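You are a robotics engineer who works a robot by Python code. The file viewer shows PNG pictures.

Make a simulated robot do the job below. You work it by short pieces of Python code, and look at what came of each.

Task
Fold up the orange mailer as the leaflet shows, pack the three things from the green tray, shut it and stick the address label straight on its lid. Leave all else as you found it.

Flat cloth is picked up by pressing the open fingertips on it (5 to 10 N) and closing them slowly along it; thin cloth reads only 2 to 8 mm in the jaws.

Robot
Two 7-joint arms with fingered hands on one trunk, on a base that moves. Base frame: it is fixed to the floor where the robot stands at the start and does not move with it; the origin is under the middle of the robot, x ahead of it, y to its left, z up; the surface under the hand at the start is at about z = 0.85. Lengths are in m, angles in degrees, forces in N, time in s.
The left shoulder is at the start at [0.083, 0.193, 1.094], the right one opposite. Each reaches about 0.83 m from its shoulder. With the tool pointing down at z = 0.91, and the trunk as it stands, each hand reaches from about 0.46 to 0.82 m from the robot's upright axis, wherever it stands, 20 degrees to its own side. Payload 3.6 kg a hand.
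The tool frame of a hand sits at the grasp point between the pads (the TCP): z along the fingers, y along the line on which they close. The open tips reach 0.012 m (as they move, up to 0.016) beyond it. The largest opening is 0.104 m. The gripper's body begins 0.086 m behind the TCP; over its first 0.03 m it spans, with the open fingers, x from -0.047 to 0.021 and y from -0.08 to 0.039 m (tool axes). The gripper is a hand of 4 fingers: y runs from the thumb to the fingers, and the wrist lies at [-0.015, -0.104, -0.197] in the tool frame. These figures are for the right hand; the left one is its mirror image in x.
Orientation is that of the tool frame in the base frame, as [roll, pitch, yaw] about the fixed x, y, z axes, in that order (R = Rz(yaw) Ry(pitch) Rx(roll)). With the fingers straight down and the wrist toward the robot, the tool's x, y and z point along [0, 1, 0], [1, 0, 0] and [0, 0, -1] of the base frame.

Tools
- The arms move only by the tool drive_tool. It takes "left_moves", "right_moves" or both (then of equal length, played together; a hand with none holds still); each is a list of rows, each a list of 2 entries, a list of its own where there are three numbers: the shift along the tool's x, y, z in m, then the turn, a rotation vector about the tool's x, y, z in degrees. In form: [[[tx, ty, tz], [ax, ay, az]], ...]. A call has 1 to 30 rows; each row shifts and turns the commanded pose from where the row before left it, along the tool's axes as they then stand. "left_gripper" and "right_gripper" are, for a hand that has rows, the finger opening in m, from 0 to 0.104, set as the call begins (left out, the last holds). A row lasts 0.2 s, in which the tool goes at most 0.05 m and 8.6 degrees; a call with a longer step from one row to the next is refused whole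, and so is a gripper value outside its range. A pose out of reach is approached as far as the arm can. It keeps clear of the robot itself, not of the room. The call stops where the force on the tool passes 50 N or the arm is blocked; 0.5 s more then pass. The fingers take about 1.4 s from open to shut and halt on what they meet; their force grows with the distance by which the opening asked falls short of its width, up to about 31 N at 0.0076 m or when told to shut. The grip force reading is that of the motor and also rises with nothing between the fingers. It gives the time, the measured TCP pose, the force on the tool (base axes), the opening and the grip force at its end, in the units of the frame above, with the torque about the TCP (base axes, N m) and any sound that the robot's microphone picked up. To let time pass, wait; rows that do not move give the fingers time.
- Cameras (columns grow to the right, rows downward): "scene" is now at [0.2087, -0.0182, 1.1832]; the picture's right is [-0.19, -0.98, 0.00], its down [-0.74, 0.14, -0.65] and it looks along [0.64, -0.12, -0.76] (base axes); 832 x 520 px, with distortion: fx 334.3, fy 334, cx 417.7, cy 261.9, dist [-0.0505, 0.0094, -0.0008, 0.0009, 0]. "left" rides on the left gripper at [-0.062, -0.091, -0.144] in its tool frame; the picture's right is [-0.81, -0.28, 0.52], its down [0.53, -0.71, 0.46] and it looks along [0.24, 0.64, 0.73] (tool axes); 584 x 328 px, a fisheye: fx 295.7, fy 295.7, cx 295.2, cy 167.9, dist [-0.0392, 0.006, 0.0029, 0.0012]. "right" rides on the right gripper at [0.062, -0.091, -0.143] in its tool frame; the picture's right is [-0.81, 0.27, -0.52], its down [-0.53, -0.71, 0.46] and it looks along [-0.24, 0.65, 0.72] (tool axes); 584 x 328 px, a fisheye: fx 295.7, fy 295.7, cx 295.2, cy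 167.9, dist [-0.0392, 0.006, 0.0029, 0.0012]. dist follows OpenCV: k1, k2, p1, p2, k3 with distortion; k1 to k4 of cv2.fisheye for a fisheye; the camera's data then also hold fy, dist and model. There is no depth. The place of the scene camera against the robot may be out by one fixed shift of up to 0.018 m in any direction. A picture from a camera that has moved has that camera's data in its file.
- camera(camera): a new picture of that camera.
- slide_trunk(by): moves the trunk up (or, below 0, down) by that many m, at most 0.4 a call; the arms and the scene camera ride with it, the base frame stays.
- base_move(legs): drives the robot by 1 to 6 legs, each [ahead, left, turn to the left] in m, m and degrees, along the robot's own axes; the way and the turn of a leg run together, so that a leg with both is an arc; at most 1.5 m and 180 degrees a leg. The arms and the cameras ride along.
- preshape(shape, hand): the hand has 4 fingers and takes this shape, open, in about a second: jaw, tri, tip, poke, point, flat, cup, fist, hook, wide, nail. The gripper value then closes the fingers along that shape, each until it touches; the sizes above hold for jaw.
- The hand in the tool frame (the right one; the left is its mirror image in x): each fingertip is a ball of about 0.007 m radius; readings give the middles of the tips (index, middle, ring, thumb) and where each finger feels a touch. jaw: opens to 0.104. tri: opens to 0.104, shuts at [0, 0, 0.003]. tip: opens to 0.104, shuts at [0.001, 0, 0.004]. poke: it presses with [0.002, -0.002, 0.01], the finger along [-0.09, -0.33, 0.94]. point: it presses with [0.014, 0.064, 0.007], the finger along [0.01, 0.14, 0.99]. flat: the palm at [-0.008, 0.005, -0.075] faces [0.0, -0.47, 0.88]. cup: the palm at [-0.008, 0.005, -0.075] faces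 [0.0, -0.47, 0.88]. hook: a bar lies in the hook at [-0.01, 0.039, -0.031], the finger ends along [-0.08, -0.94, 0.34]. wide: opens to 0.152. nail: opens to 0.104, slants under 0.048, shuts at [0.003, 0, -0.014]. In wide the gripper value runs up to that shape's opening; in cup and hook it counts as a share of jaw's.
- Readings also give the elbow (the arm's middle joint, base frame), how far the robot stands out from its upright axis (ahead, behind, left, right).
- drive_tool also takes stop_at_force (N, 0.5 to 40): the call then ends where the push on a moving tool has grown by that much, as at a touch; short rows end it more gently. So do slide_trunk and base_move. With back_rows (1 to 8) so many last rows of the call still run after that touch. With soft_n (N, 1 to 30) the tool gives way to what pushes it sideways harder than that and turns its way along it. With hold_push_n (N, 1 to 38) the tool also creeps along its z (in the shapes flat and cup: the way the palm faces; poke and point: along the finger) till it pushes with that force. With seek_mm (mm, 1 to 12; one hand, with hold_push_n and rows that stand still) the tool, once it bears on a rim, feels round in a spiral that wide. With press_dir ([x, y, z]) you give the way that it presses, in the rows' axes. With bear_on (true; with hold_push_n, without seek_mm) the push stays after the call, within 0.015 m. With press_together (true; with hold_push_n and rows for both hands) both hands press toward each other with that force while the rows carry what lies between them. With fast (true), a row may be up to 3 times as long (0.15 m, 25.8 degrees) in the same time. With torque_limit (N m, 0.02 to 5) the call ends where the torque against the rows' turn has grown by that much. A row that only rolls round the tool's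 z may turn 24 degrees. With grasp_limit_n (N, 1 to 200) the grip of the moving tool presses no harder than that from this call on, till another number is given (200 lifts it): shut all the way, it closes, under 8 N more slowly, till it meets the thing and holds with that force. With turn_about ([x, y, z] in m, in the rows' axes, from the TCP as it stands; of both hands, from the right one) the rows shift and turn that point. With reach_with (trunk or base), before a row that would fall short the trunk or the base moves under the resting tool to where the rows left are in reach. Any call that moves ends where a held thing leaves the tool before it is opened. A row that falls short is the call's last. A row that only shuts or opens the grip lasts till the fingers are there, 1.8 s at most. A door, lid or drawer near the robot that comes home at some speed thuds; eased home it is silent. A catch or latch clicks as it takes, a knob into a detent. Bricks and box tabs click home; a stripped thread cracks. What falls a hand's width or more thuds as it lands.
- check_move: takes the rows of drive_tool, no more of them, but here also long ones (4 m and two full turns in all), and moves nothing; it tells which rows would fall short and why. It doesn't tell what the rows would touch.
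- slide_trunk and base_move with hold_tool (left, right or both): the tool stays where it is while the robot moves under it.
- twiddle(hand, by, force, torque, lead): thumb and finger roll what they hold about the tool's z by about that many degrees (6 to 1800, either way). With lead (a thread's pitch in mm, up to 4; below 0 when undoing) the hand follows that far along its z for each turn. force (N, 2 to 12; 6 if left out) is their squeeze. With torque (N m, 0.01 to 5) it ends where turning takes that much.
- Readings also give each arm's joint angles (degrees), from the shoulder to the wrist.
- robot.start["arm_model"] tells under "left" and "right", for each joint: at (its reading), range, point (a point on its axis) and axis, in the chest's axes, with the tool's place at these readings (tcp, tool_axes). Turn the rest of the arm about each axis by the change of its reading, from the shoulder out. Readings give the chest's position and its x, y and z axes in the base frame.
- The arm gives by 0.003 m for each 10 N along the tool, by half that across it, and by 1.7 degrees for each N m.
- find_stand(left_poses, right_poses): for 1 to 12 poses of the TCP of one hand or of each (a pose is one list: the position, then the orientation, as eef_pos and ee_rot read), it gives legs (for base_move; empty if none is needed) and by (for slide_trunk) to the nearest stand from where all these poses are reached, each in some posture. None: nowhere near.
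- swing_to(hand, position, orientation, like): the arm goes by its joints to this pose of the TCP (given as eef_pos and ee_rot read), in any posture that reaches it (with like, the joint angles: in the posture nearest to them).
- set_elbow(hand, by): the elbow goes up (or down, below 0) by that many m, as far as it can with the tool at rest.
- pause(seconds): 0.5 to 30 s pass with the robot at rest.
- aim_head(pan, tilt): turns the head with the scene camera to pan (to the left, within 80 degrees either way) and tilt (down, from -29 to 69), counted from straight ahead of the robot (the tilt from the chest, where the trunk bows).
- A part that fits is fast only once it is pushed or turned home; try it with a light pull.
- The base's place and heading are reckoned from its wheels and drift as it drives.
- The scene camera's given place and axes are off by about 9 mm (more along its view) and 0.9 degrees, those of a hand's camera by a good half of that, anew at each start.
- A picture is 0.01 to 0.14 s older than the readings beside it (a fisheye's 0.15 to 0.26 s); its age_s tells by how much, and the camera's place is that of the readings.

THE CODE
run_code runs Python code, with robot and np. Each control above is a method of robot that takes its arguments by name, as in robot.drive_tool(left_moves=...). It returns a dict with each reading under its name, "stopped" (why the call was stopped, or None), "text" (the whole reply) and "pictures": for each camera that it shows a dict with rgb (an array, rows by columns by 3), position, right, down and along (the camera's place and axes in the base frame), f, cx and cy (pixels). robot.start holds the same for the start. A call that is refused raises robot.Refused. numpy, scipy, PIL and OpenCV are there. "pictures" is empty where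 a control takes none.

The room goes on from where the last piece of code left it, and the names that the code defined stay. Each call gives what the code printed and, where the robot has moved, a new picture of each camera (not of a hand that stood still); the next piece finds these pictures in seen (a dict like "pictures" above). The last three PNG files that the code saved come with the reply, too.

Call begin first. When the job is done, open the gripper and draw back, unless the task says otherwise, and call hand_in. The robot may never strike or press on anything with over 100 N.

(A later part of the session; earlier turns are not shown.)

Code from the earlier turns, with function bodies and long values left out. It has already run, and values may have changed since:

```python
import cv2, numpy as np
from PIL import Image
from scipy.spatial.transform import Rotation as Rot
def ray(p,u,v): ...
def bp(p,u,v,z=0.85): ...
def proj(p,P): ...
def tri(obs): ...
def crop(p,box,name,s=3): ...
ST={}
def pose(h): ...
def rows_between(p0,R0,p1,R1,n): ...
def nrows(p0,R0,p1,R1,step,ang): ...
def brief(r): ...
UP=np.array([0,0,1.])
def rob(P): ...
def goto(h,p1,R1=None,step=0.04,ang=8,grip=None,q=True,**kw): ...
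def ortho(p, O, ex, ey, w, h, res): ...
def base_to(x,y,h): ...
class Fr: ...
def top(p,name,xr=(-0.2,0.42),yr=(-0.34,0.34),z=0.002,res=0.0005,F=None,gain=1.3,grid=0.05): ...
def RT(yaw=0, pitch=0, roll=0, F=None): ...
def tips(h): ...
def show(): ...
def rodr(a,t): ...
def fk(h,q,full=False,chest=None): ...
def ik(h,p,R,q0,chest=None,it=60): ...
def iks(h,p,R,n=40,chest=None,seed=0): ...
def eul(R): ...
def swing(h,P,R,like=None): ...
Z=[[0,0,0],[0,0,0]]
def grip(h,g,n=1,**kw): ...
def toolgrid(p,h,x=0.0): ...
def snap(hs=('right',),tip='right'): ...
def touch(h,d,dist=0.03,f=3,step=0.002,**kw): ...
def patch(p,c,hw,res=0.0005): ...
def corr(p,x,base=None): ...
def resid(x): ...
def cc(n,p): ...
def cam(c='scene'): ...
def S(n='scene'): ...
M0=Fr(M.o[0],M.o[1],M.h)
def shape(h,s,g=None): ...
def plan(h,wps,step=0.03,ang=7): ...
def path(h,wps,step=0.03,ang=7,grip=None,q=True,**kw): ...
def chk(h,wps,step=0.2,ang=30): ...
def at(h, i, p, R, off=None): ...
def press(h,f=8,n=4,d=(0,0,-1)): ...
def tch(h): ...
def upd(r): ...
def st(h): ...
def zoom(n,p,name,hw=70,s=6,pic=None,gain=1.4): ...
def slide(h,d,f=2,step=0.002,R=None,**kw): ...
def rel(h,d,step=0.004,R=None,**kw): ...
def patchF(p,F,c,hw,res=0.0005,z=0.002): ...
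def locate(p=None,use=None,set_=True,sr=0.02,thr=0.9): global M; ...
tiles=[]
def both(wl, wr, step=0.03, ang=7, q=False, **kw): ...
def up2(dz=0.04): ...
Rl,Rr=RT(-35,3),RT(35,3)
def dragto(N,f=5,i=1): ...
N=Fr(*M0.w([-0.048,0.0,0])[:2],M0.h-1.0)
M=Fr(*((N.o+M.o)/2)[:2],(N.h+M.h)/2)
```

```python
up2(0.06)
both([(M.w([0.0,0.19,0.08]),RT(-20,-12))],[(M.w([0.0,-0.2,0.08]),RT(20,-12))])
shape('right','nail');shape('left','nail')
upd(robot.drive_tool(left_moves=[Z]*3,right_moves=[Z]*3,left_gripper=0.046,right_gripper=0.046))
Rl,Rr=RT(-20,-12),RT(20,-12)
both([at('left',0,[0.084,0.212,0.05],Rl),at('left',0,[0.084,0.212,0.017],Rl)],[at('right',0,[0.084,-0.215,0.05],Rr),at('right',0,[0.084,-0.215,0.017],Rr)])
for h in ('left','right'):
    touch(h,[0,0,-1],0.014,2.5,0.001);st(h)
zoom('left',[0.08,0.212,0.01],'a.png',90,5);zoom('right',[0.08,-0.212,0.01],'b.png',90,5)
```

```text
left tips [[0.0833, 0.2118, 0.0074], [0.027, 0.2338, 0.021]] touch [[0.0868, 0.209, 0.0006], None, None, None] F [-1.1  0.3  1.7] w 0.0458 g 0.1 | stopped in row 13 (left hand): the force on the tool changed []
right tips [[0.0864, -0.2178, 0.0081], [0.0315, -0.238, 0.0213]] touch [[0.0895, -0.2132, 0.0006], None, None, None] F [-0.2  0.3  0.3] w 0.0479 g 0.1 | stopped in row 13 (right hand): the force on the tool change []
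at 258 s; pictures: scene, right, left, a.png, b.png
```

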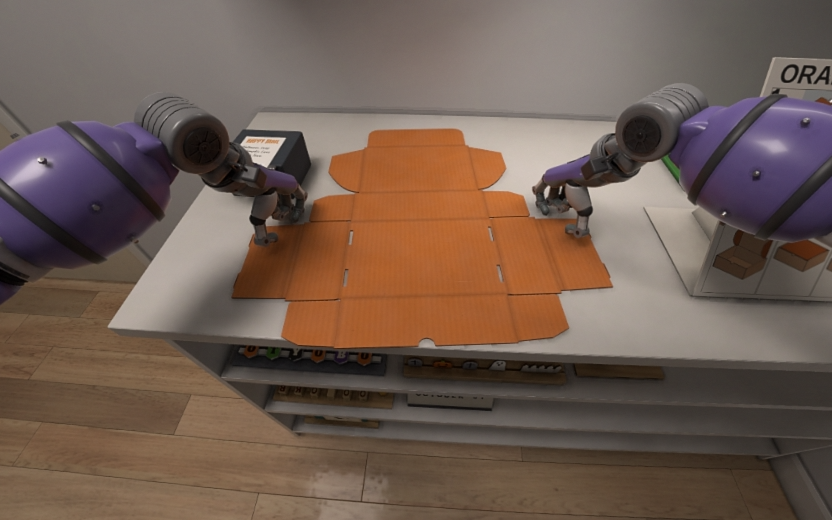

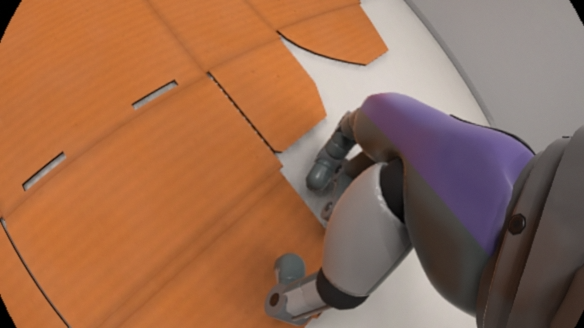

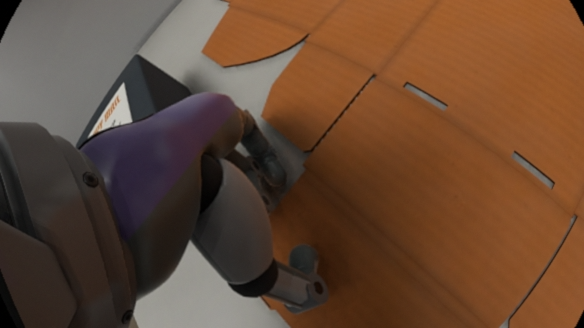

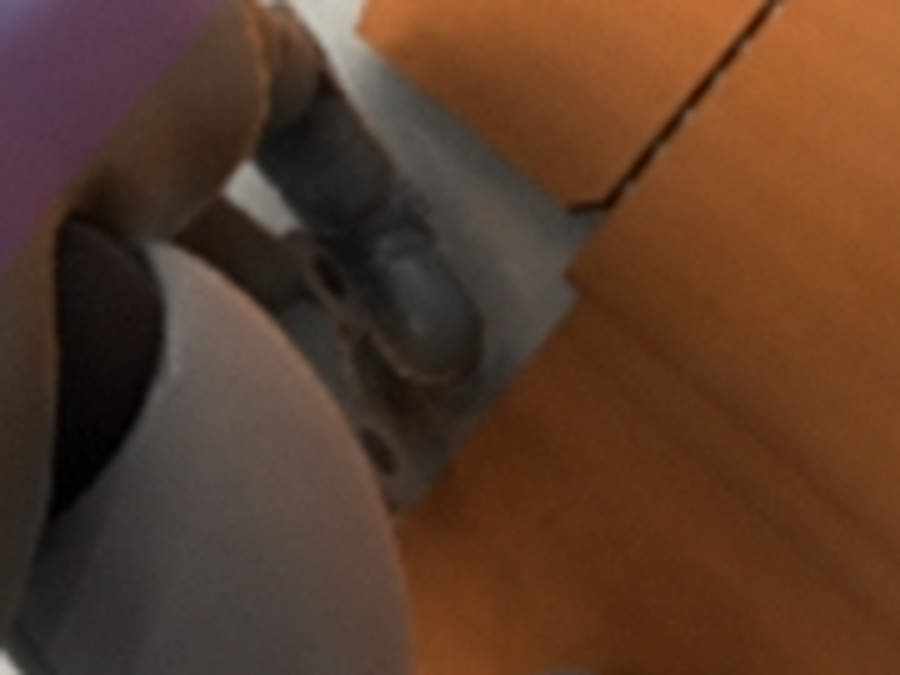

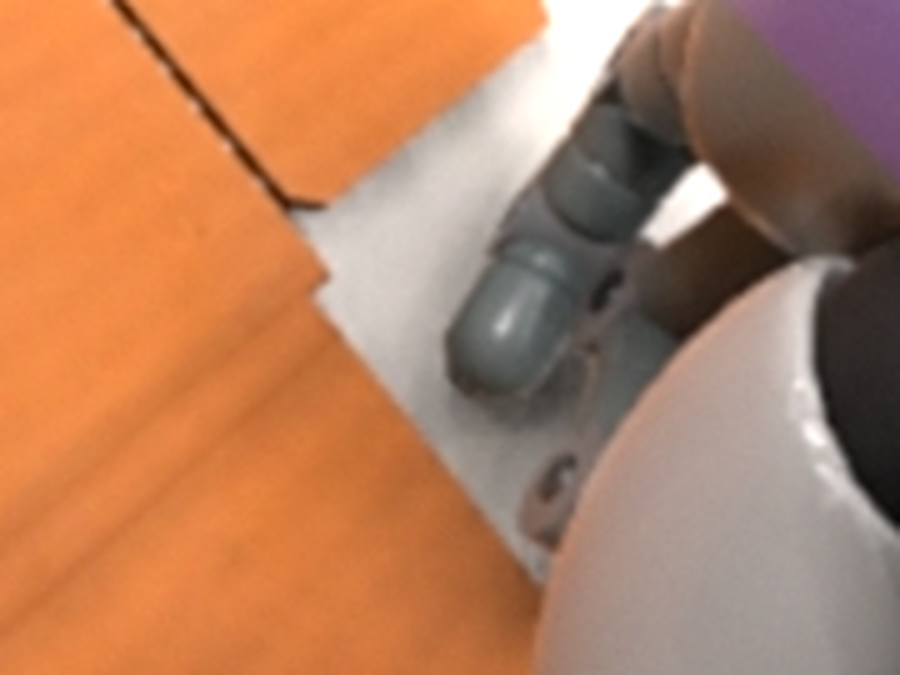

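```python
N=Fr(*M0.w([-0.043,0.0,0])[:2],M0.h-2.0)
def pull(N,xe=0.076,f=1.5):
    wl=[];wr=[]
    for h,w in (('left',wl),('right',wr)):
        t=tips(h)[0]; p,R=pose(h); t2=t.copy(); t2[0]=xe; w.append((p+N.w(t2)-M.w(t),R))
    return both(wl,wr,step=0.003,hold_push_n=f,press_dir=[float(a) for a in pose('right')[1].inv().apply([0,0,-1])])
pull(N)
M=Fr(*((N.o+M.o)/2)[:2],(N.h+M.h)/2);locate(sr=0.04);st('left');st('right')
zoom('left',[0.08,0.212,0.01],'a.png',90,5);zoom('right',[0.08,-0.212,0.01],'b.png',90,5)
```

```text
box in M0 [-0.0449  0.0029] -1.91 n 22 res 0.0034 0.0002
left tips [[0.0778, 0.2091, 0.006], [0.0208, 0.2259, 0.0211]] touch [[0.0766, 0.2061, -0.0], None, None, None] F [0.4 0.3 2. ] w 0.0457 g 0.0 |  []
right tips [[0.0775, -0.2201, 0.0082], [0.0242, -0.2443, 0.0212]] touch [[0.0753, -0.2176, 0.0004], None, None, None] F [ 0.8 -0.   3.2] w 0.0472 g 0.1 |  []
at 263 s; pictures: scene, right, left, a.png, b.png
```

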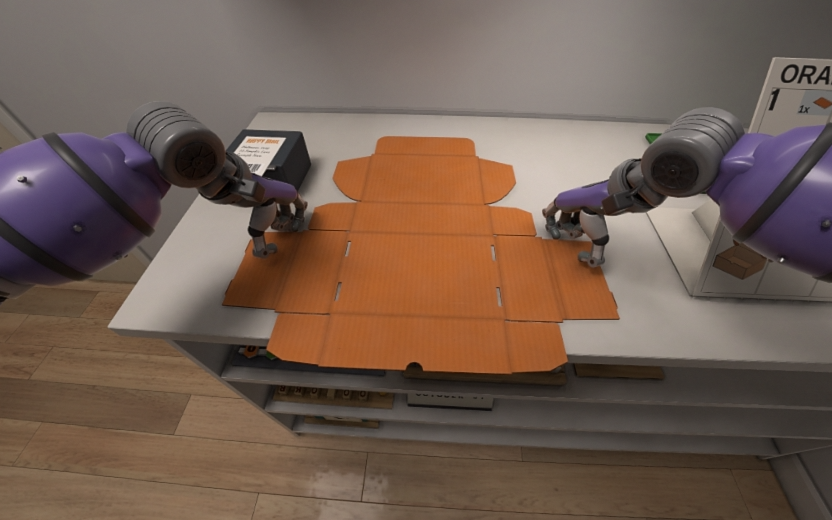

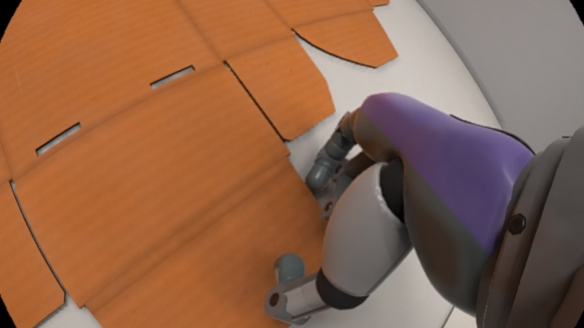

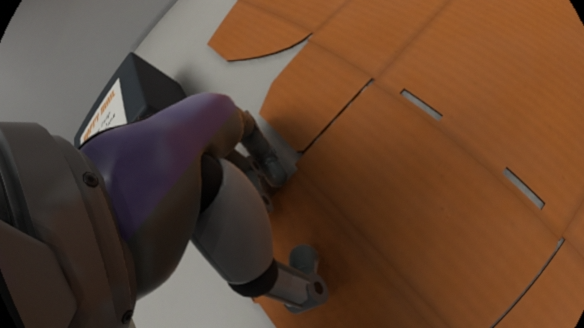

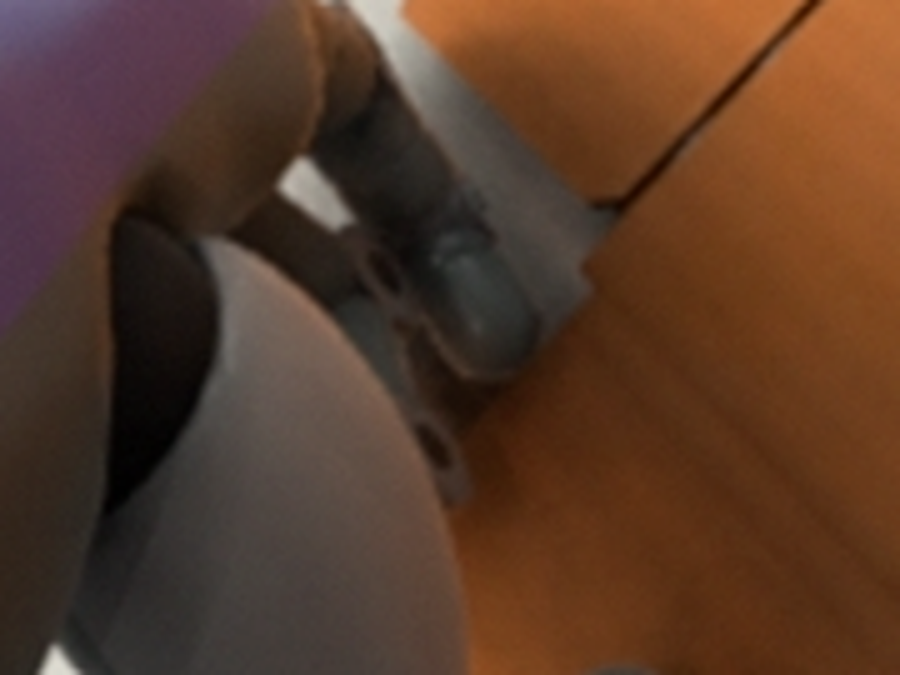

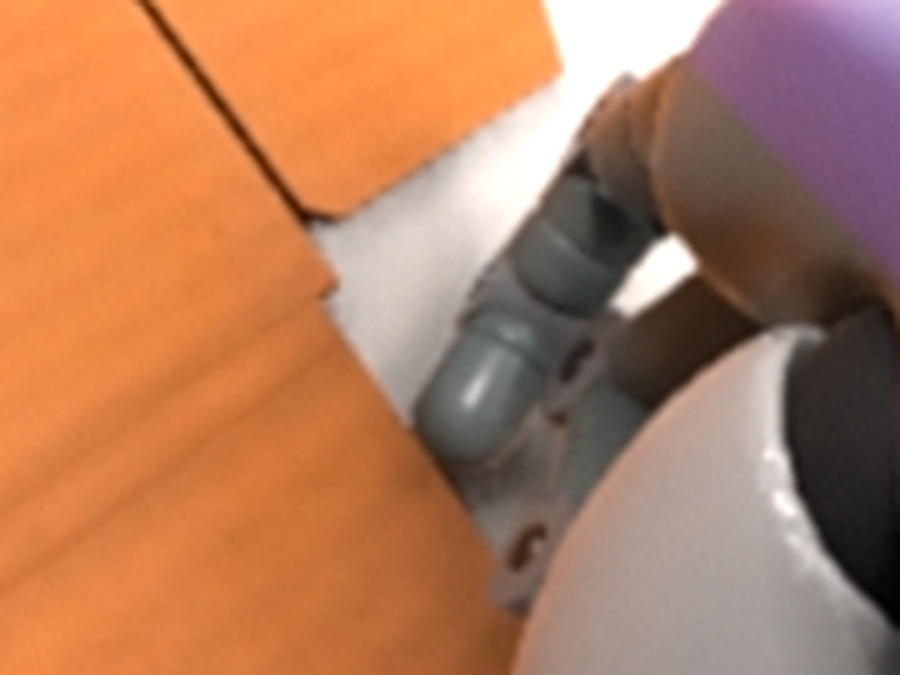

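```python
both([(pose('left')[0]+M.v([0.005,0,0]),None),(pose('left')[0]+M.v([0.005,0,0.06]),None)],[(pose('right')[0]+M.v([0.005,0,0]),None),(pose('right')[0]+M.v([0.005,0,0.06]),None)])
def pin(h,x,y,yaw,f=15,g=0.06,zs=0.09,sh='tip'):
    shape(h,sh)
    path(h,[(M.w([x,y,zs]),RT(yaw)),(M.w([x,y,0.02]),RT(yaw))],grip=g,q=False)
    touch(h,[0,0,-1],0.014,3,0.001); press(h,f); st(h)
pin('left',0.04,0.06,-80)
shape('right','point')
locate()
Rr=RT(45,38)
print('edge',M.l(M0.w([-0.166-0.065*0.05,-0.05,0])))
w=[at('right',0,[-0.1,-0.13,0.12],RT(45,20)),at('right',0,[-0.19,-0.07,0.06],Rr),at('right',0,[-0.19,-0.07,-0.028],Rr),at('right',0,[-0.142,-0.05,-0.028],Rr)]
chk('right',w)
```

```text
left tips [[0.0462, 0.0212, 0.0116], [0.0328, 0.0962, 0.0123]] touch [[0.0437, 0.0175, 0.0029], None, None, [0.0272, 0.0996, 0.0045]] F [-0.3  0.7 12.9] w 0.0606 g 0.0 |  []
box in M0 [-0.0451  0.0029] -1.89 n 20 res 0.003 0.0
edge [-0.1223 -0.0569  0.    ]
right hand would fall short: row 2, 3, 4 (row 2: joint 4 at its end (1 is at the shoulder); short by 0.029 m and 5.0 degrees; another posture of the arm reaches the last pose; with reach_with the robot looks for a place from which the rows are in reach)
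right fingertips at the last pose, as now bent (base frame): [[0.422, -0.382, 0.822], [0.396, -0.472, 0.815], [0.407, -0.486, 0.82], [0.397, -0.418, 0.82]]
at 273 s; pictures: scene, right, left
```

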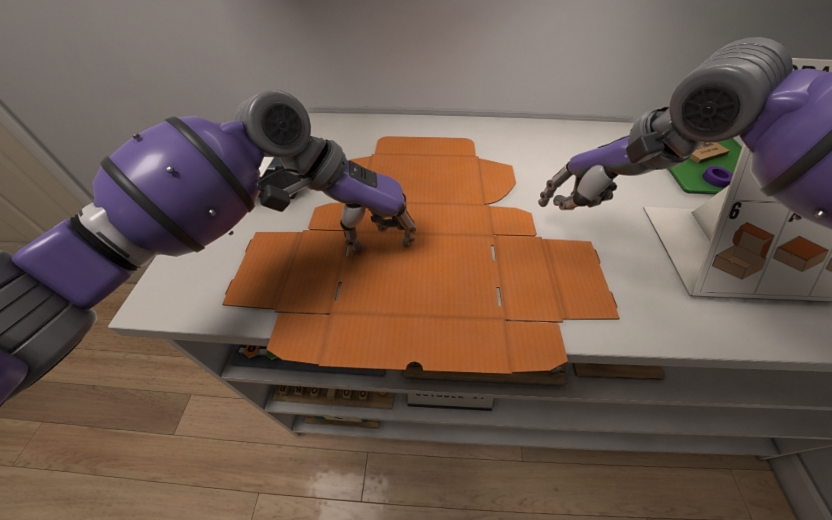

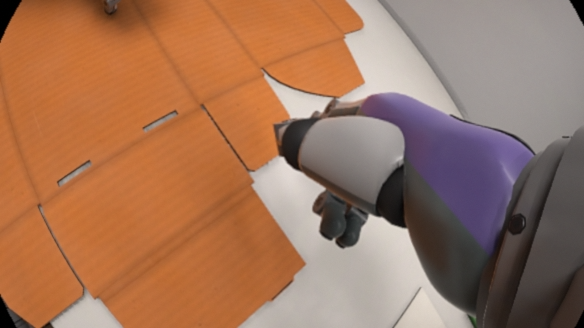

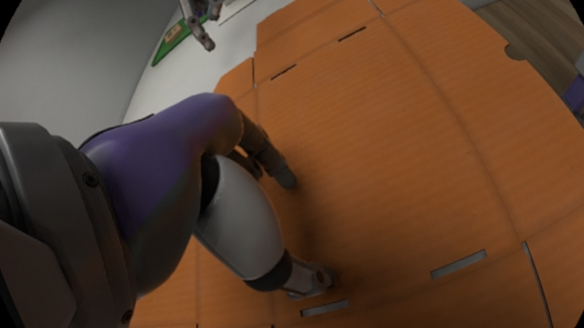

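```python
rel('left',[0,0,0.03],0.03)
r=upd(robot.base_move(legs=[[-0.09,0,0]]));print(r['robot x, y, heading'])
robot.aim_head(pan=0,tilt=48)
locate()
pin('left',0.04,0.06,-80,zs=0.04)
Rr=RT(45,38)
w=[at('right',0,[-0.1,-0.13,0.12],RT(45,20)),at('right',0,[-0.19,-0.07,0.06],Rr),at('right',0,[-0.19,-0.07,-0.028],Rr),at('right',0,[-0.142,-0.05,-0.028],Rr)]
chk('right',w)
```

```text
[-0.014, -0.4735, 17.1]
box in M0 [-0.0459  0.0031] -1.84 n 16 res 0.0033 0.0001
left tips [[0.0445, 0.0228, 0.0112], [0.0314, 0.0962, 0.0119]] touch [[0.0408, 0.0188, 0.0032], None, None, [0.0263, 0.1, 0.0025]] F [-1.3  0.3 12.5] w 0.0603 g 0.0 |  []
every row is in reach
right fingertips at the last pose, as now bent (base frame): [[0.424, -0.384, 0.821], [0.398, -0.473, 0.823], [0.409, -0.486, 0.825], [0.399, -0.418, 0.823]]
at 281 s; pictures: scene, right
```

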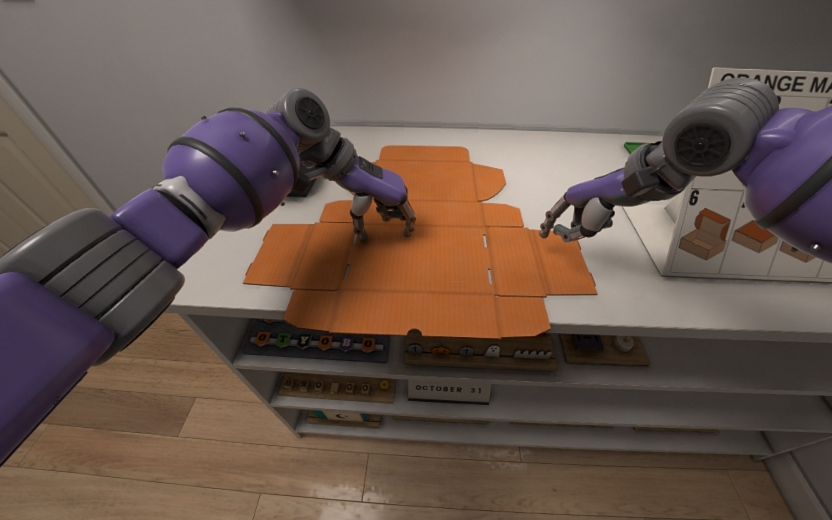

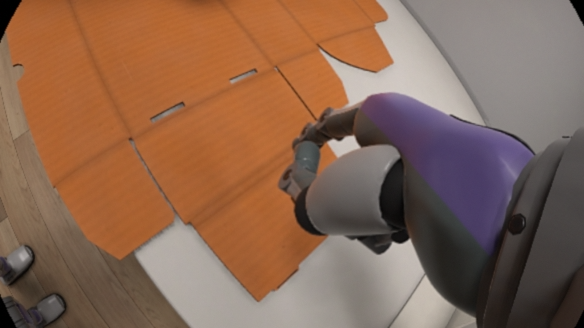

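```python
Rr=RT(32,38)
w=[at('right',0,[-0.1,-0.13,0.12],RT(35,20)),at('right',0,[-0.19,-0.07,0.06],Rr),at('right',0,[-0.19,-0.07,-0.028],Rr)]
path('right',w,q=False);st('right')
path('right',[at('right',0,[-0.14,-0.05,-0.028],Rr)],step=0.005,q=False,stop_at_force=4);st('right')
def arcF(th,r=0.06,y=-0.05,o=0.009):
    t=np.radians(th); return [-0.0765-r*np.cos(t)-o*np.sin(t),y,0.002+r*np.sin(t)-o*np.cos(t)]
path('right',[at('right',0,arcF(t),Rr) for t in (0,10,20,30,40)],step=0.004,q=False);st('right');st('left')
```

```text
right tips [[-0.1233, -0.1117, 0.1024], [-0.1589, -0.1315, 0.1135]] touch [None, None, None, None] F [-0.5  0.2 -0.5] w 0.0 g 0.1 |  [('right hand out of reach, approached as far as the arm can', 'row 7 (row 7: joint 4 at its end (1 is at the shoulder); short by 0.015 m and 2.0 degrees)')]
right tips [[-0.135, -0.0663, 0.0094], [-0.1725, -0.0856, 0.0108]] touch [[-0.1338, -0.0661, 0.0032], None, None, None] F [1.3 1.2 1.8] w 0.0 g 0.0 | stopped in row 26 (right hand): the force on the tool change []
right tips [[-0.1299, -0.0501, 0.033], [-0.1677, -0.0691, 0.0343]] touch [None, None, None, None] F [-0.1 -0.5 -0.1] w 0.0962 g 0.0 |  []
left tips [[0.0447, 0.0283, 0.0108], [0.0334, 0.0938, 0.0115]] touch [[0.0424, 0.0251, 0.0019], None, None, [0.0297, 0.0964, 0.0027]] F [-0.4  0.6 15.4] w 0.0501 g 0.7 |  []
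at 293 s; pictures: scene, right, left
```

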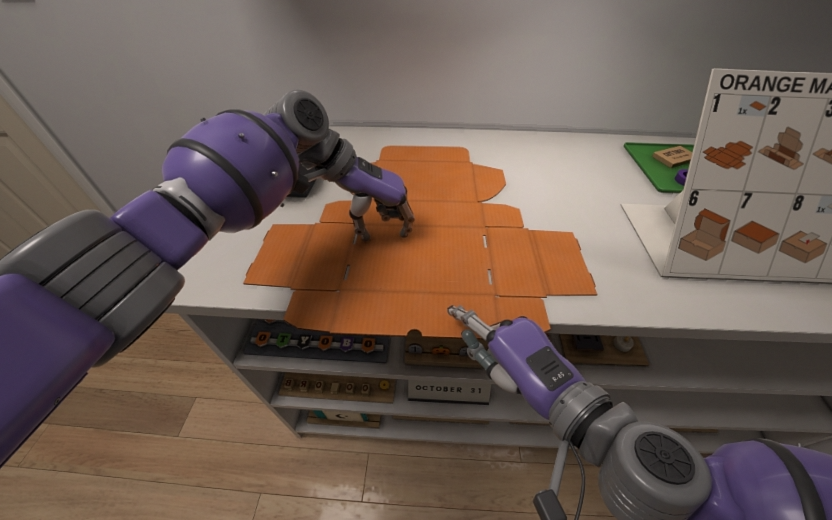

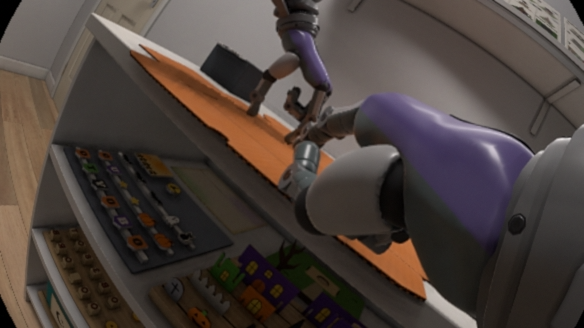

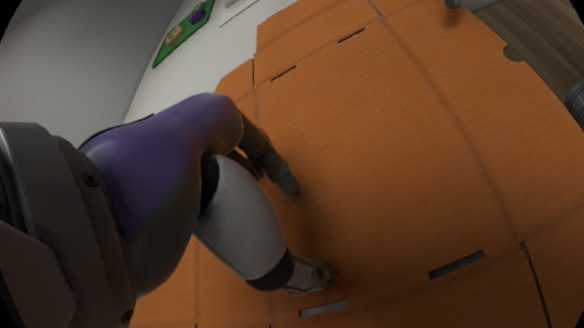

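```python
class Abort(Exception): pass
def guard(r,kw):
    bad=[(k,r[k]) for k in r if 'out of reach' in k]
    if bad: raise Abort(str(bad))
    if r['stopped'] and not any(k in kw for k in ('stop_at_force','torque_limit')): raise Abort(r['stopped'])
    for k in r:
        if 'sound' in k or 'heard' in k or 'microphone' in k: print('SOUND',k,r[k])
def path(h,wps,step=0.03,ang=7,grip=None,q=False,**kw):
    rows=plan(h,wps,step,ang)
    for i in range(0,len(rows),30):
        a={h+'_moves':rows[i:i+30]}
        if grip is not None: a[h+'_gripper']=grip
        r=upd(robot.drive_tool(**a,**kw)); guard(r,kw)
        if r['stopped']: break
    if q: brief(r)
    return r
def goto(h,P,R=None,step=0.04,q=False,**kw): return path(h,[(P,R)],step=step,ang=8,q=q,**kw)
def both(wl,wr,step=0.03,ang=7,q=False,**kw):
    pl,Rl=pose('left');pr,Rr_=pose('right');L=[];Rw=[]
    for (P1,R1),(P2,R2) in zip(wl,wr):
        R1=Rl if R1 is None else R1; R2=Rr_ if R2 is None else R2
        n=max(nrows(pl,Rl,P1,R1,step,ang),nrows(pr,Rr_,P2,R2,step,ang))
        L+=rows_between(pl,Rl,P1,R1,n);Rw+=rows_between(pr,Rr_,P2,R2,n);pl,Rl,pr,Rr_=P1,R1,P2,R2
    for i in range(0,len(L),30):
        r=upd(robot.drive_tool(left_moves=L[i:i+30],right_moves=Rw[i:i+30],**kw)); guard(r,kw)
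        if r['stopped']: break
    if q: brief(r)
    return r
locate();print(ST['right_joint angles'])
path('right',[at('right',0,[-0.15,-0.05,0.018],Rr),at('right',0,[-0.172,-0.05,0.005],Rr),at('right',0,[-0.172,-0.05,-0.026],Rr)],step=0.015);st('right')
path('right',[at('right',0,[-0.14,-0.05,-0.026],Rr)],step=0.005,stop_at_force=4);st('right')
if ST['stopped']: raise Abort('touch')
path('right',[at('right',0,arcF(t),Rr) for t in (0,10,20,30,40)],step=0.004);st('right');st('left')
```

```text
box in M0 [-0.046   0.0031] -1.87 n 17 res 0.001 0.0001
[42.3, 59.3, -63.9, 131.7, -39.9, -38.2, 84.5]
right tips [[-0.1718, -0.049, -0.0271], [-0.2094, -0.0684, -0.0256]] touch [None, None, None, None] F [-0.1 -0.6  0.3] w 0.0962 g 0.0 |  []
right tips [[-0.1393, -0.0505, -0.0264], [-0.1771, -0.0696, -0.0248]] touch [None, None, None, None] F [-0.8  0.   0. ] w 0.0962 g 0.0 |  []
right tips [[-0.1299, -0.051, 0.0341], [-0.1677, -0.0701, 0.0349]] touch [[-0.139, -0.06, 0.0534], None, None, None] F [-3.3 -1.2 -2.8] w 0.0 g 0.1 |  []
left tips [[0.0448, 0.028, 0.0154], [0.0336, 0.0935, 0.0169]] touch [[0.043, 0.0252, 0.0071], None, None, [0.0292, 0.0961, 0.0076]] F [ 1.4  1.2 16.3] w 0.0501 g 0.2 |  []
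at 301 s; pictures: scene, right, left
```

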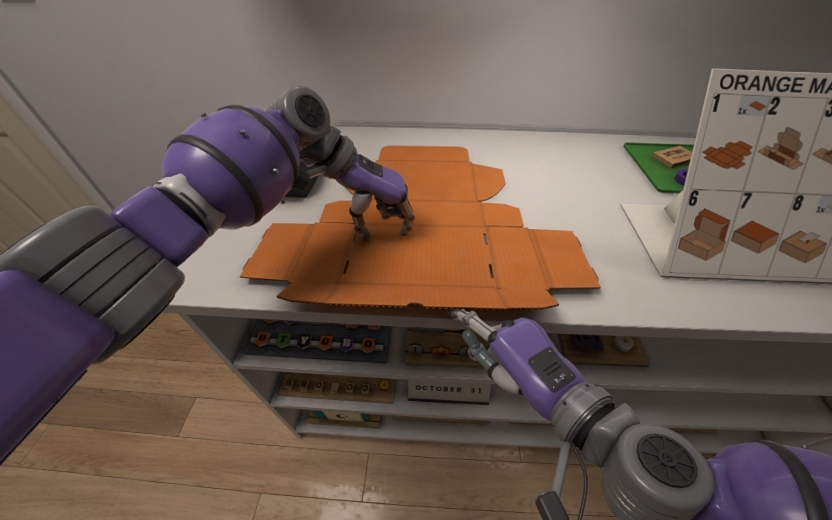

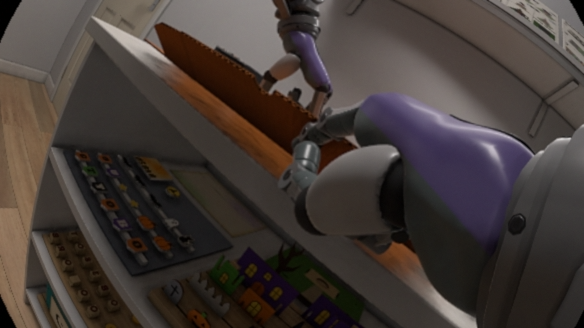

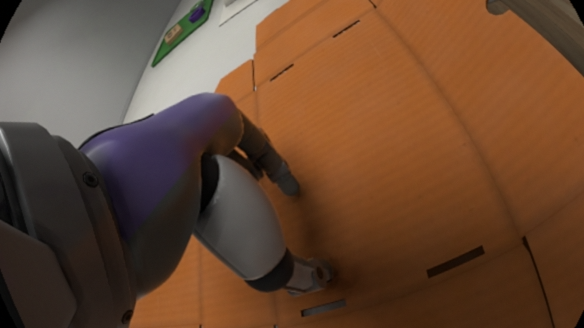

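```python
path('right',[at('right',0,arcF(t),Rr) for t in (30,20,10,0)]+[at('right',0,[-0.14,-0.05,-0.026],Rr)],step=0.006);st('right');st('left')
rel('left',[0,0,0.025],0.01)
locate()
pin('left',-0.012,0.045,-85,f=20,zs=0.035,g=0.062)
a=cam();Image.fromarray(a['rgb']).save('a.png')
```

```text
right tips [[-0.1401, -0.0498, -0.0253], [-0.1773, -0.0677, -0.0232]] touch [None, None, None, None] F [-0.5 -1.1 -0.3] w 0.096 g 0.1 |  []
left tips [[0.0461, 0.0301, 0.0112], [0.0333, 0.0954, 0.0132]] touch [[0.0435, 0.0265, 0.0025], None, None, [0.0297, 0.0998, 0.0038]] F [-0.2  1.5 15.1] w 0.0521 g 0.3 |  []
box in M0 [-0.0445  0.0027] -1.48 n 17 res 0.0041 0.0004
left tips [[-0.0067, 0.0093, 0.0103], [-0.0129, 0.0865, 0.0113]] touch [[-0.0095, 0.0062, 0.004], None, None, [-0.0171, 0.0906, 0.0032]] F [-1.3  0.7 15.6] w 0.0632 g 0.1 |  []
at 309 s; pictures: scene, right, left, a.png
```

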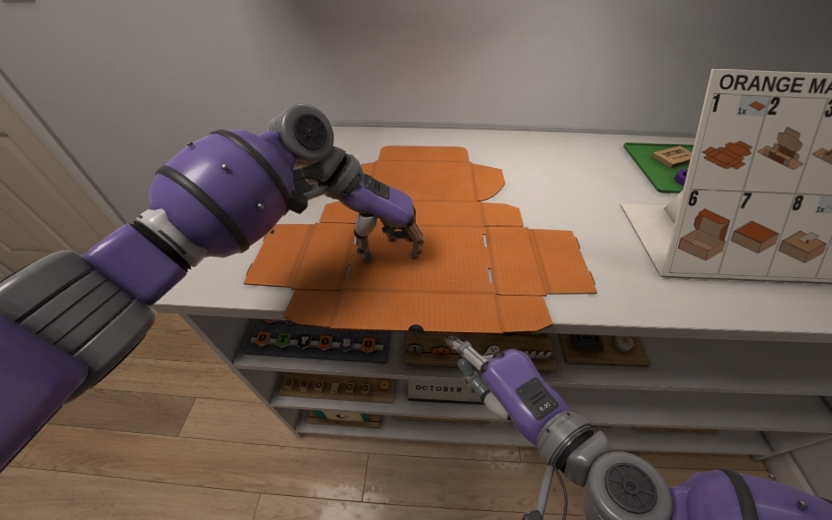

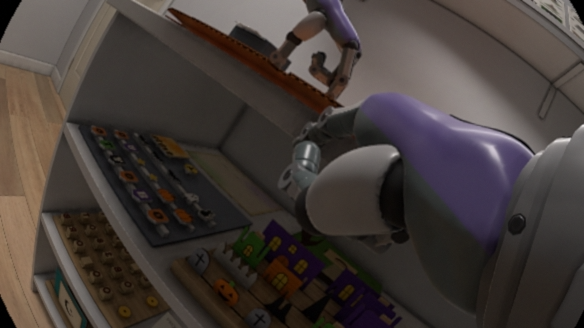

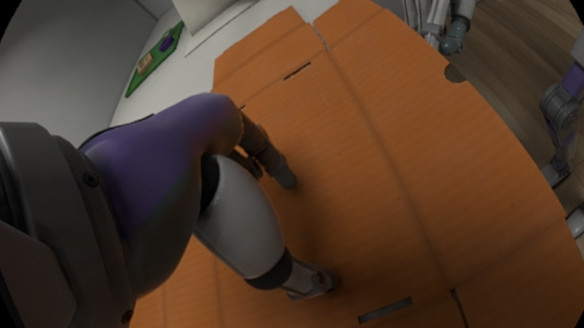

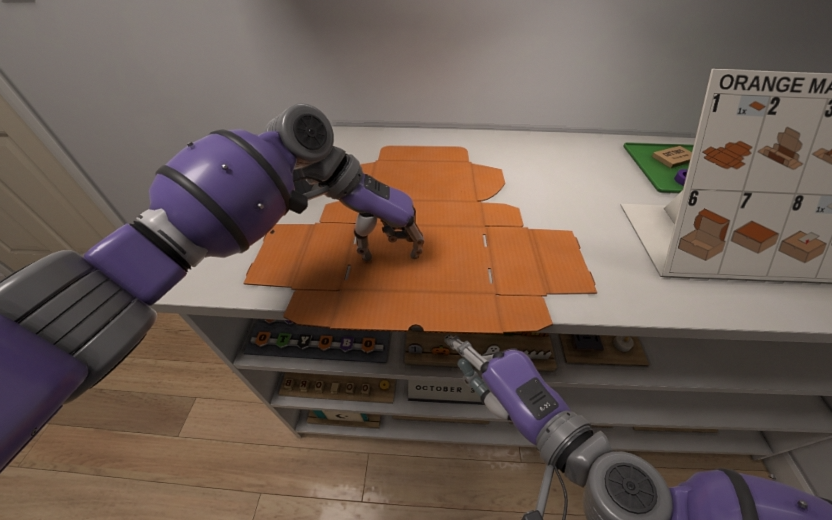

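```python
for ts in [(0,10,20),(30,40),(50,60),(70,80),(90,)]:
    path('right',[at('right',0,arcF(t,r=0.063,y=-0.035),Rr) for t in ts],step=0.005);upd(robot.pause(seconds=0.5));print(ts[-1]);st('right');print('   L',tips('left')[[0,3]].round(4).tolist(),ST['left_gripper_width'])
    if tips('left')[0][2]>0.016: break
```

```text
20
right tips [[-0.1395, -0.0334, 0.0155], [-0.177, -0.0514, 0.018]] touch [[-0.1456, -0.0414, 0.0332], None, None, None] F [-1.3  0.8 -3.4] w 0.0 g 0.1 |  []
   L [[-0.0064, 0.01, 0.0102], [-0.0122, 0.0748, 0.0112]] 0.0511
40
right tips [[-0.1329, -0.0344, 0.0376], [-0.1698, -0.0528, 0.0402]] touch [[-0.1349, -0.0405, 0.0514], None, None, None] F [-3.4 -0.  -2.5] w 0.0961 g 0.0 |  []
   L [[-0.0064, 0.01, 0.0102], [-0.0122, 0.0748, 0.0112]] 0.0511
60
right tips [[-0.1145, -0.0338, 0.0515], [-0.1522, -0.0519, 0.0532]] touch [[-0.1071, -0.0338, 0.0564], None, None, None] F [-3.3  1.6 -3. ] w 0.0962 g 0.1 |  []
   L [[-0.0065, 0.0094, 0.01], [-0.0122, 0.0748, 0.0113]] 0.0515
80
right tips [[-0.092, -0.0374, 0.065], [-0.1316, -0.0556, 0.066]] touch [[-0.0844, -0.0357, 0.0652], None, None, None] F [-2.9  0.  -1.9] w 0.0 g 0.0 |  []
   L [[-0.0065, 0.0094, 0.01], [-0.0122, 0.0748, 0.0113]] 0.0515
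90
right tips [[-0.0885, -0.0368, 0.0664], [-0.1264, -0.0548, 0.0675]] touch [[-0.0786, -0.0351, 0.0659], None, None, None] F [-2.6 -1.6  0.3] w 0.0959 g 0.1 |  []
   L [[-0.0065, 0.0093, 0.01], [-0.0122, 0.0747, 0.0113]] 0.0515
at 320 s; pictures: scene, right, left
```

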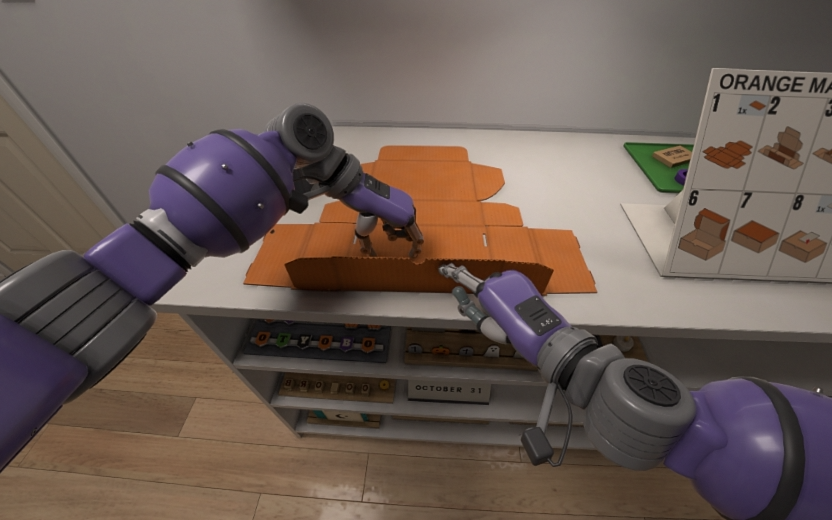

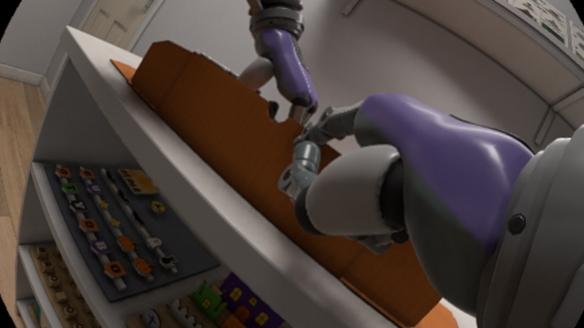

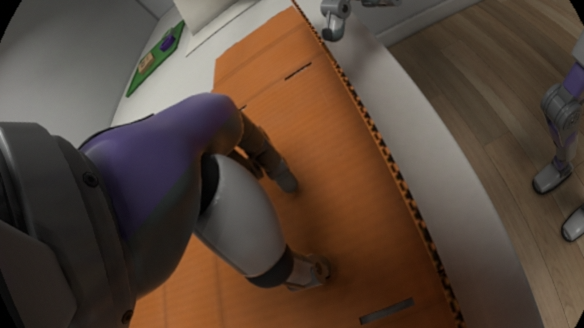

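```python
def Rx(a): return Rot.from_euler('x',a,degrees=True).as_matrix()
def Ry(a): return Rot.from_euler('y',a,degrees=True).as_matrix()
def Rz(a): return Rot.from_euler('z',a,degrees=True).as_matrix()
def hinge(T,p,axis,ang):
    R=rodr(np.array(axis,float),np.radians(ang)); H=np.eye(4);H[:3,:3]=R;H[:3,3]=np.array(p)-R@np.array(p); return T@H
ANG=dict(F=0,B=0,L=0,T=0,eFl=0,eFr=0,eBl=0,eBr=0,Sl=0,Sr=0,Pl=0,Pr=0,Il=0,Ir=0,Wl=0,Wr=0)
HZ=0.001
def panels(A=None):
    A=dict(ANG,**(A or {})); I=np.eye(4); P={}
    def add(n,T,pts): P[n]=(np.c_[np.array(pts,float),np.full(len(pts),HZ),np.ones(len(pts))]@T.T)[:,:3]
    add('base',I,[(-.0765,-.119),(-.0765,.119),(.0765,.119),(.0765,-.119)])
    TF=hinge(I,[-.0765,0,HZ],[0,1,0],A['F']); add('F',TF,[(-.0765,-.117),(-.152,-.117),(-.152,.117),(-.0765,.117)])
    TB=hinge(I,[.0765,0,HZ],[0,-1,0],A['B']); add('B',TB,[(.0765,-.117),(.152,-.117),(.152,.117),(.0765,.117)])
    TL=hinge(TB,[.152,0,HZ],[0,-1,0],A['L']); add('L',TL,[(.152,-.11),(.301,-.11),(.301,.11),(.152,.11)])
    TT=hinge(TL,[.301,0,HZ],[0,-1,0],A['T']); add('T',TT,[(.301,-.104),(.352,-.104),(.368,-.088),(.368,.088),(.352,.104),(.301,.104)])
    for s,c in ((1,'l'),(-1,'r')):
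        for sx,n,T0 in ((-1,'eF',TF),(1,'eB',TB)):
            T=hinge(T0,[0,s*.117,HZ],[s,0,0],A[n+c]); add(n+c,T,[(sx*x,s*y) for x,y in [(.079,.117),(.079,.189),(.135,.189),(.146,.166),(.149,.117)]])
        T=hinge(I,[0,s*.119,HZ],[s,0,0],A['S'+c]); add('S'+c,T,[(-.078,s*.119),(-.078,s*.196),(.078,s*.196),(.078,s*.119)])
        T=hinge(T,[0,s*.196,HZ],[s,0,0],A['P'+c]); add('P'+c,T,[(-.074,s*.196),(-.074,s*.204),(.074,s*.204),(.074,s*.196)])
        T=hinge(T,[0,s*.204,HZ],[s,0,0],A['I'+c]); add('I'+c,T,[(-.074,s*.204),(-.071,s*.276),(.071,s*.276),(.074,s*.204)])
        T=hinge(TL,[0,s*.11,HZ],[s,0,0],A['W'+c]); add('W'+c,T,[(x,s*y) for x,y in [(.154,.11),(.158,.126),(.172,.145),(.217,.175),(.271,.175),(.293,.11)]])
    return P
def over(p,name,A=None,box=None,s=3,only=None,gain=1.4):
    H,W=p['rgb'].shape[:2]
    if box is None:
        uv=np.vstack([proj(p,M.w(v)) for k,v in panels(A).items() if only is None or k in only])
        box=(max(0,int(uv[:,0].min()-25)),max(0,int(uv[:,1].min()-25)),min(W,int(uv[:,0].max()+25)),min(H,int(uv[:,1].max()+25)))
        s=max(2,min(6,int(1400/(box[2]-box[0])),int(1100/(box[3]-box[1]))))
    im=np.array(Image.fromarray(np.clip(p['rgb']*gain,0,255).astype(np.uint8)).crop(box).resize(((box[2]-box[0])*s,(box[3]-box[1])*s),Image.LANCZOS))
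    for k,v in panels(A).items():
        if only is not None and k not in only: continue
        vv=np.vstack([np.linspace(v[i],v[(i+1)%len(v)],8) for i in range(len(v))])
        uv=(proj(p,M.w(vv))-box[:2]+0.5)*s
        cv2.polylines(im,[np.round(uv).astype(np.int32)],True,(0,255,255),1,cv2.LINE_AA)
    Image.fromarray(im).save(name); print('box',box,'scale',s); return box,s
path('right',[at('right',0,arcF(t,r=0.063,y=-0.035),Rr) for t in (100,110,122)],step=0.005);upd(robot.pause(seconds=1));st('right');print(ST.get('right_touch'))
over(cam(),'a.png',dict(F=122))
path('right',[at('right',0,arcF(t,r=0.063,y=-0.035),Rr) for t in (110,100,90,80,70,60)],step=0.005);upd(robot.pause(seconds=1));st('right')
over(cam(),'b.png',dict(F=90))
```

```text
right tips [[-0.0502, -0.0327, 0.0596], [-0.0886, -0.0512, 0.0598]] touch [[-0.0421, -0.031, 0.0604], None, None, None] F [-3.2 -0.1  0.5] w 0.0001 g 0.1 |  []
[[0.0111, 0.0709, 0.0033], None, None, None]
box (217, 120, 621, 320) scale 3
right tips [[-0.1168, -0.0338, 0.0474], [-0.1537, -0.052, 0.0498]] touch [None, None, None, None] F [-0.   0.   0.2] w 0.0959 g 0.0 |  []
box (217, 120, 621, 320) scale 3
at 329 s; pictures: scene, right, a.png, b.png
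```

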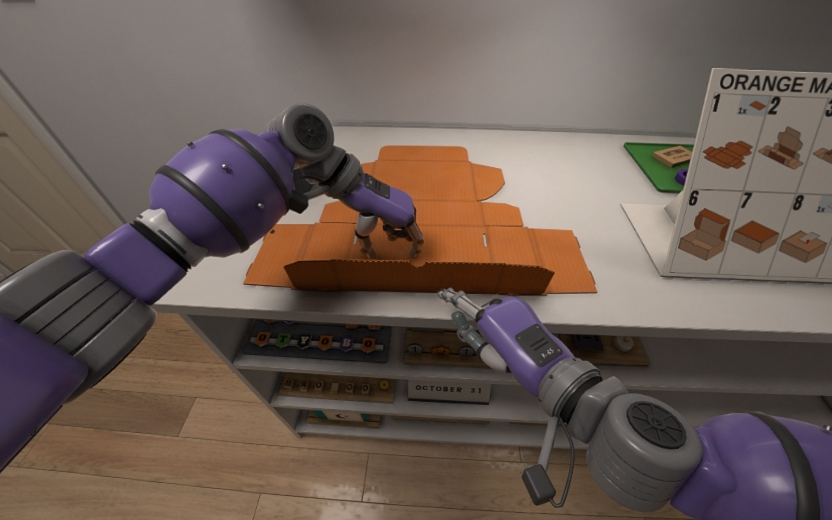

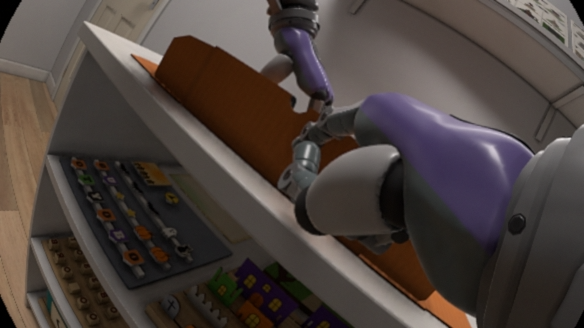

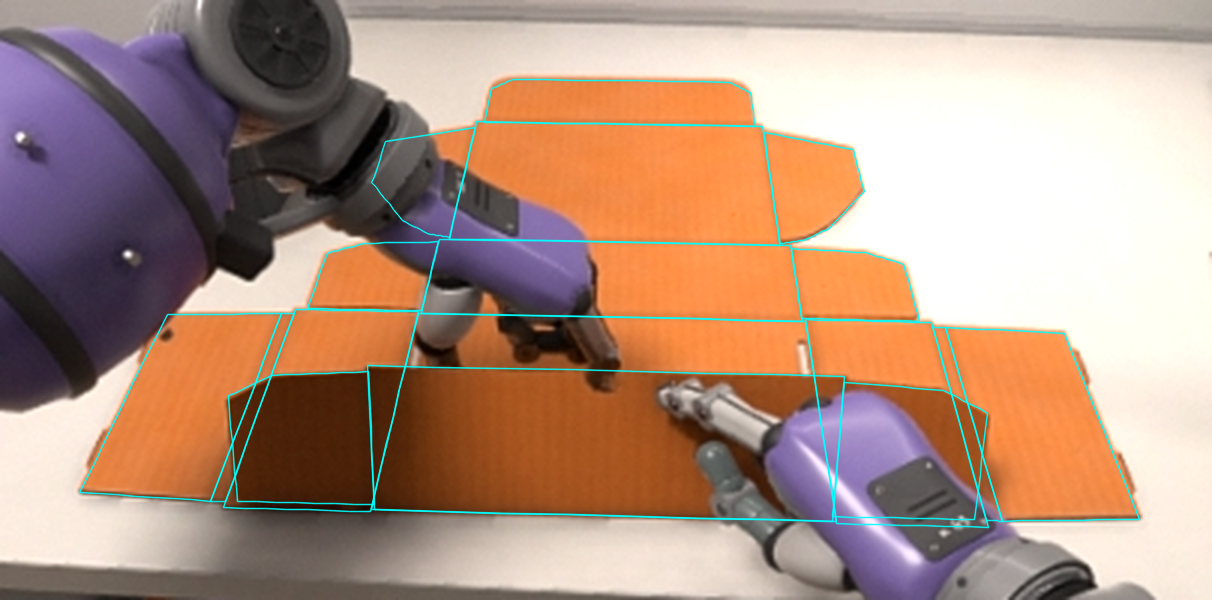

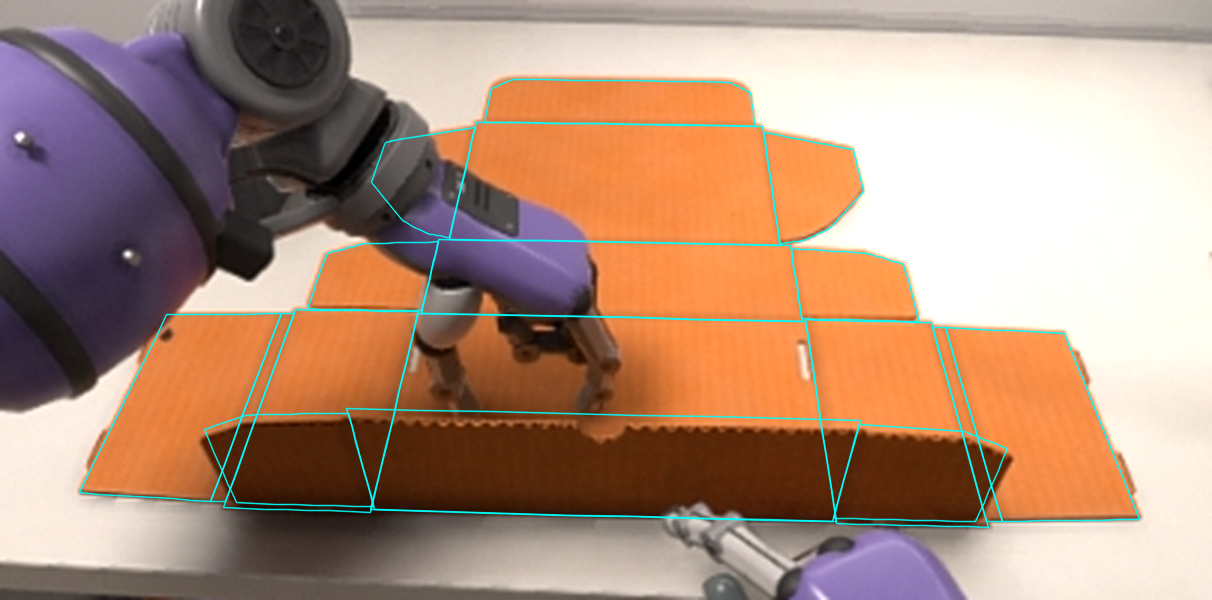

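```python
path('right',[at('right',0,arcF(t,r=0.063,y=-0.035),Rr) for t in (80,90,100,110,120,127)],step=0.008);upd(robot.pause(seconds=1));st('right')
path('right',[at('right',0,arcF(t,r=0.063,y=-0.035),Rr) for t in (110,100,90,80,70)],step=0.008)
path('right',[at('right',0,[-0.12,-0.1,0.11],RT(35,25)),at('right',0,[0.0,-0.2,0.13],RT(20,0))])
a=cam();over(a,'a.png',dict(F=90));over(cam('left'),'b.png',dict(F=90),box=(200,0,584,328),s=3)
```

```text
right tips [[-0.0432, -0.0362, 0.0629], [-0.082, -0.0556, 0.0629]] touch [[-0.0348, -0.0343, 0.064], None, None, None] F [-2.8  0.2  0.8] w 0.0 g 0.0 |  []
box (217, 120, 621, 319) scale 3
box (200, 0, 584, 328) scale 3
at 338 s; pictures: scene, right, a.png, b.png
```

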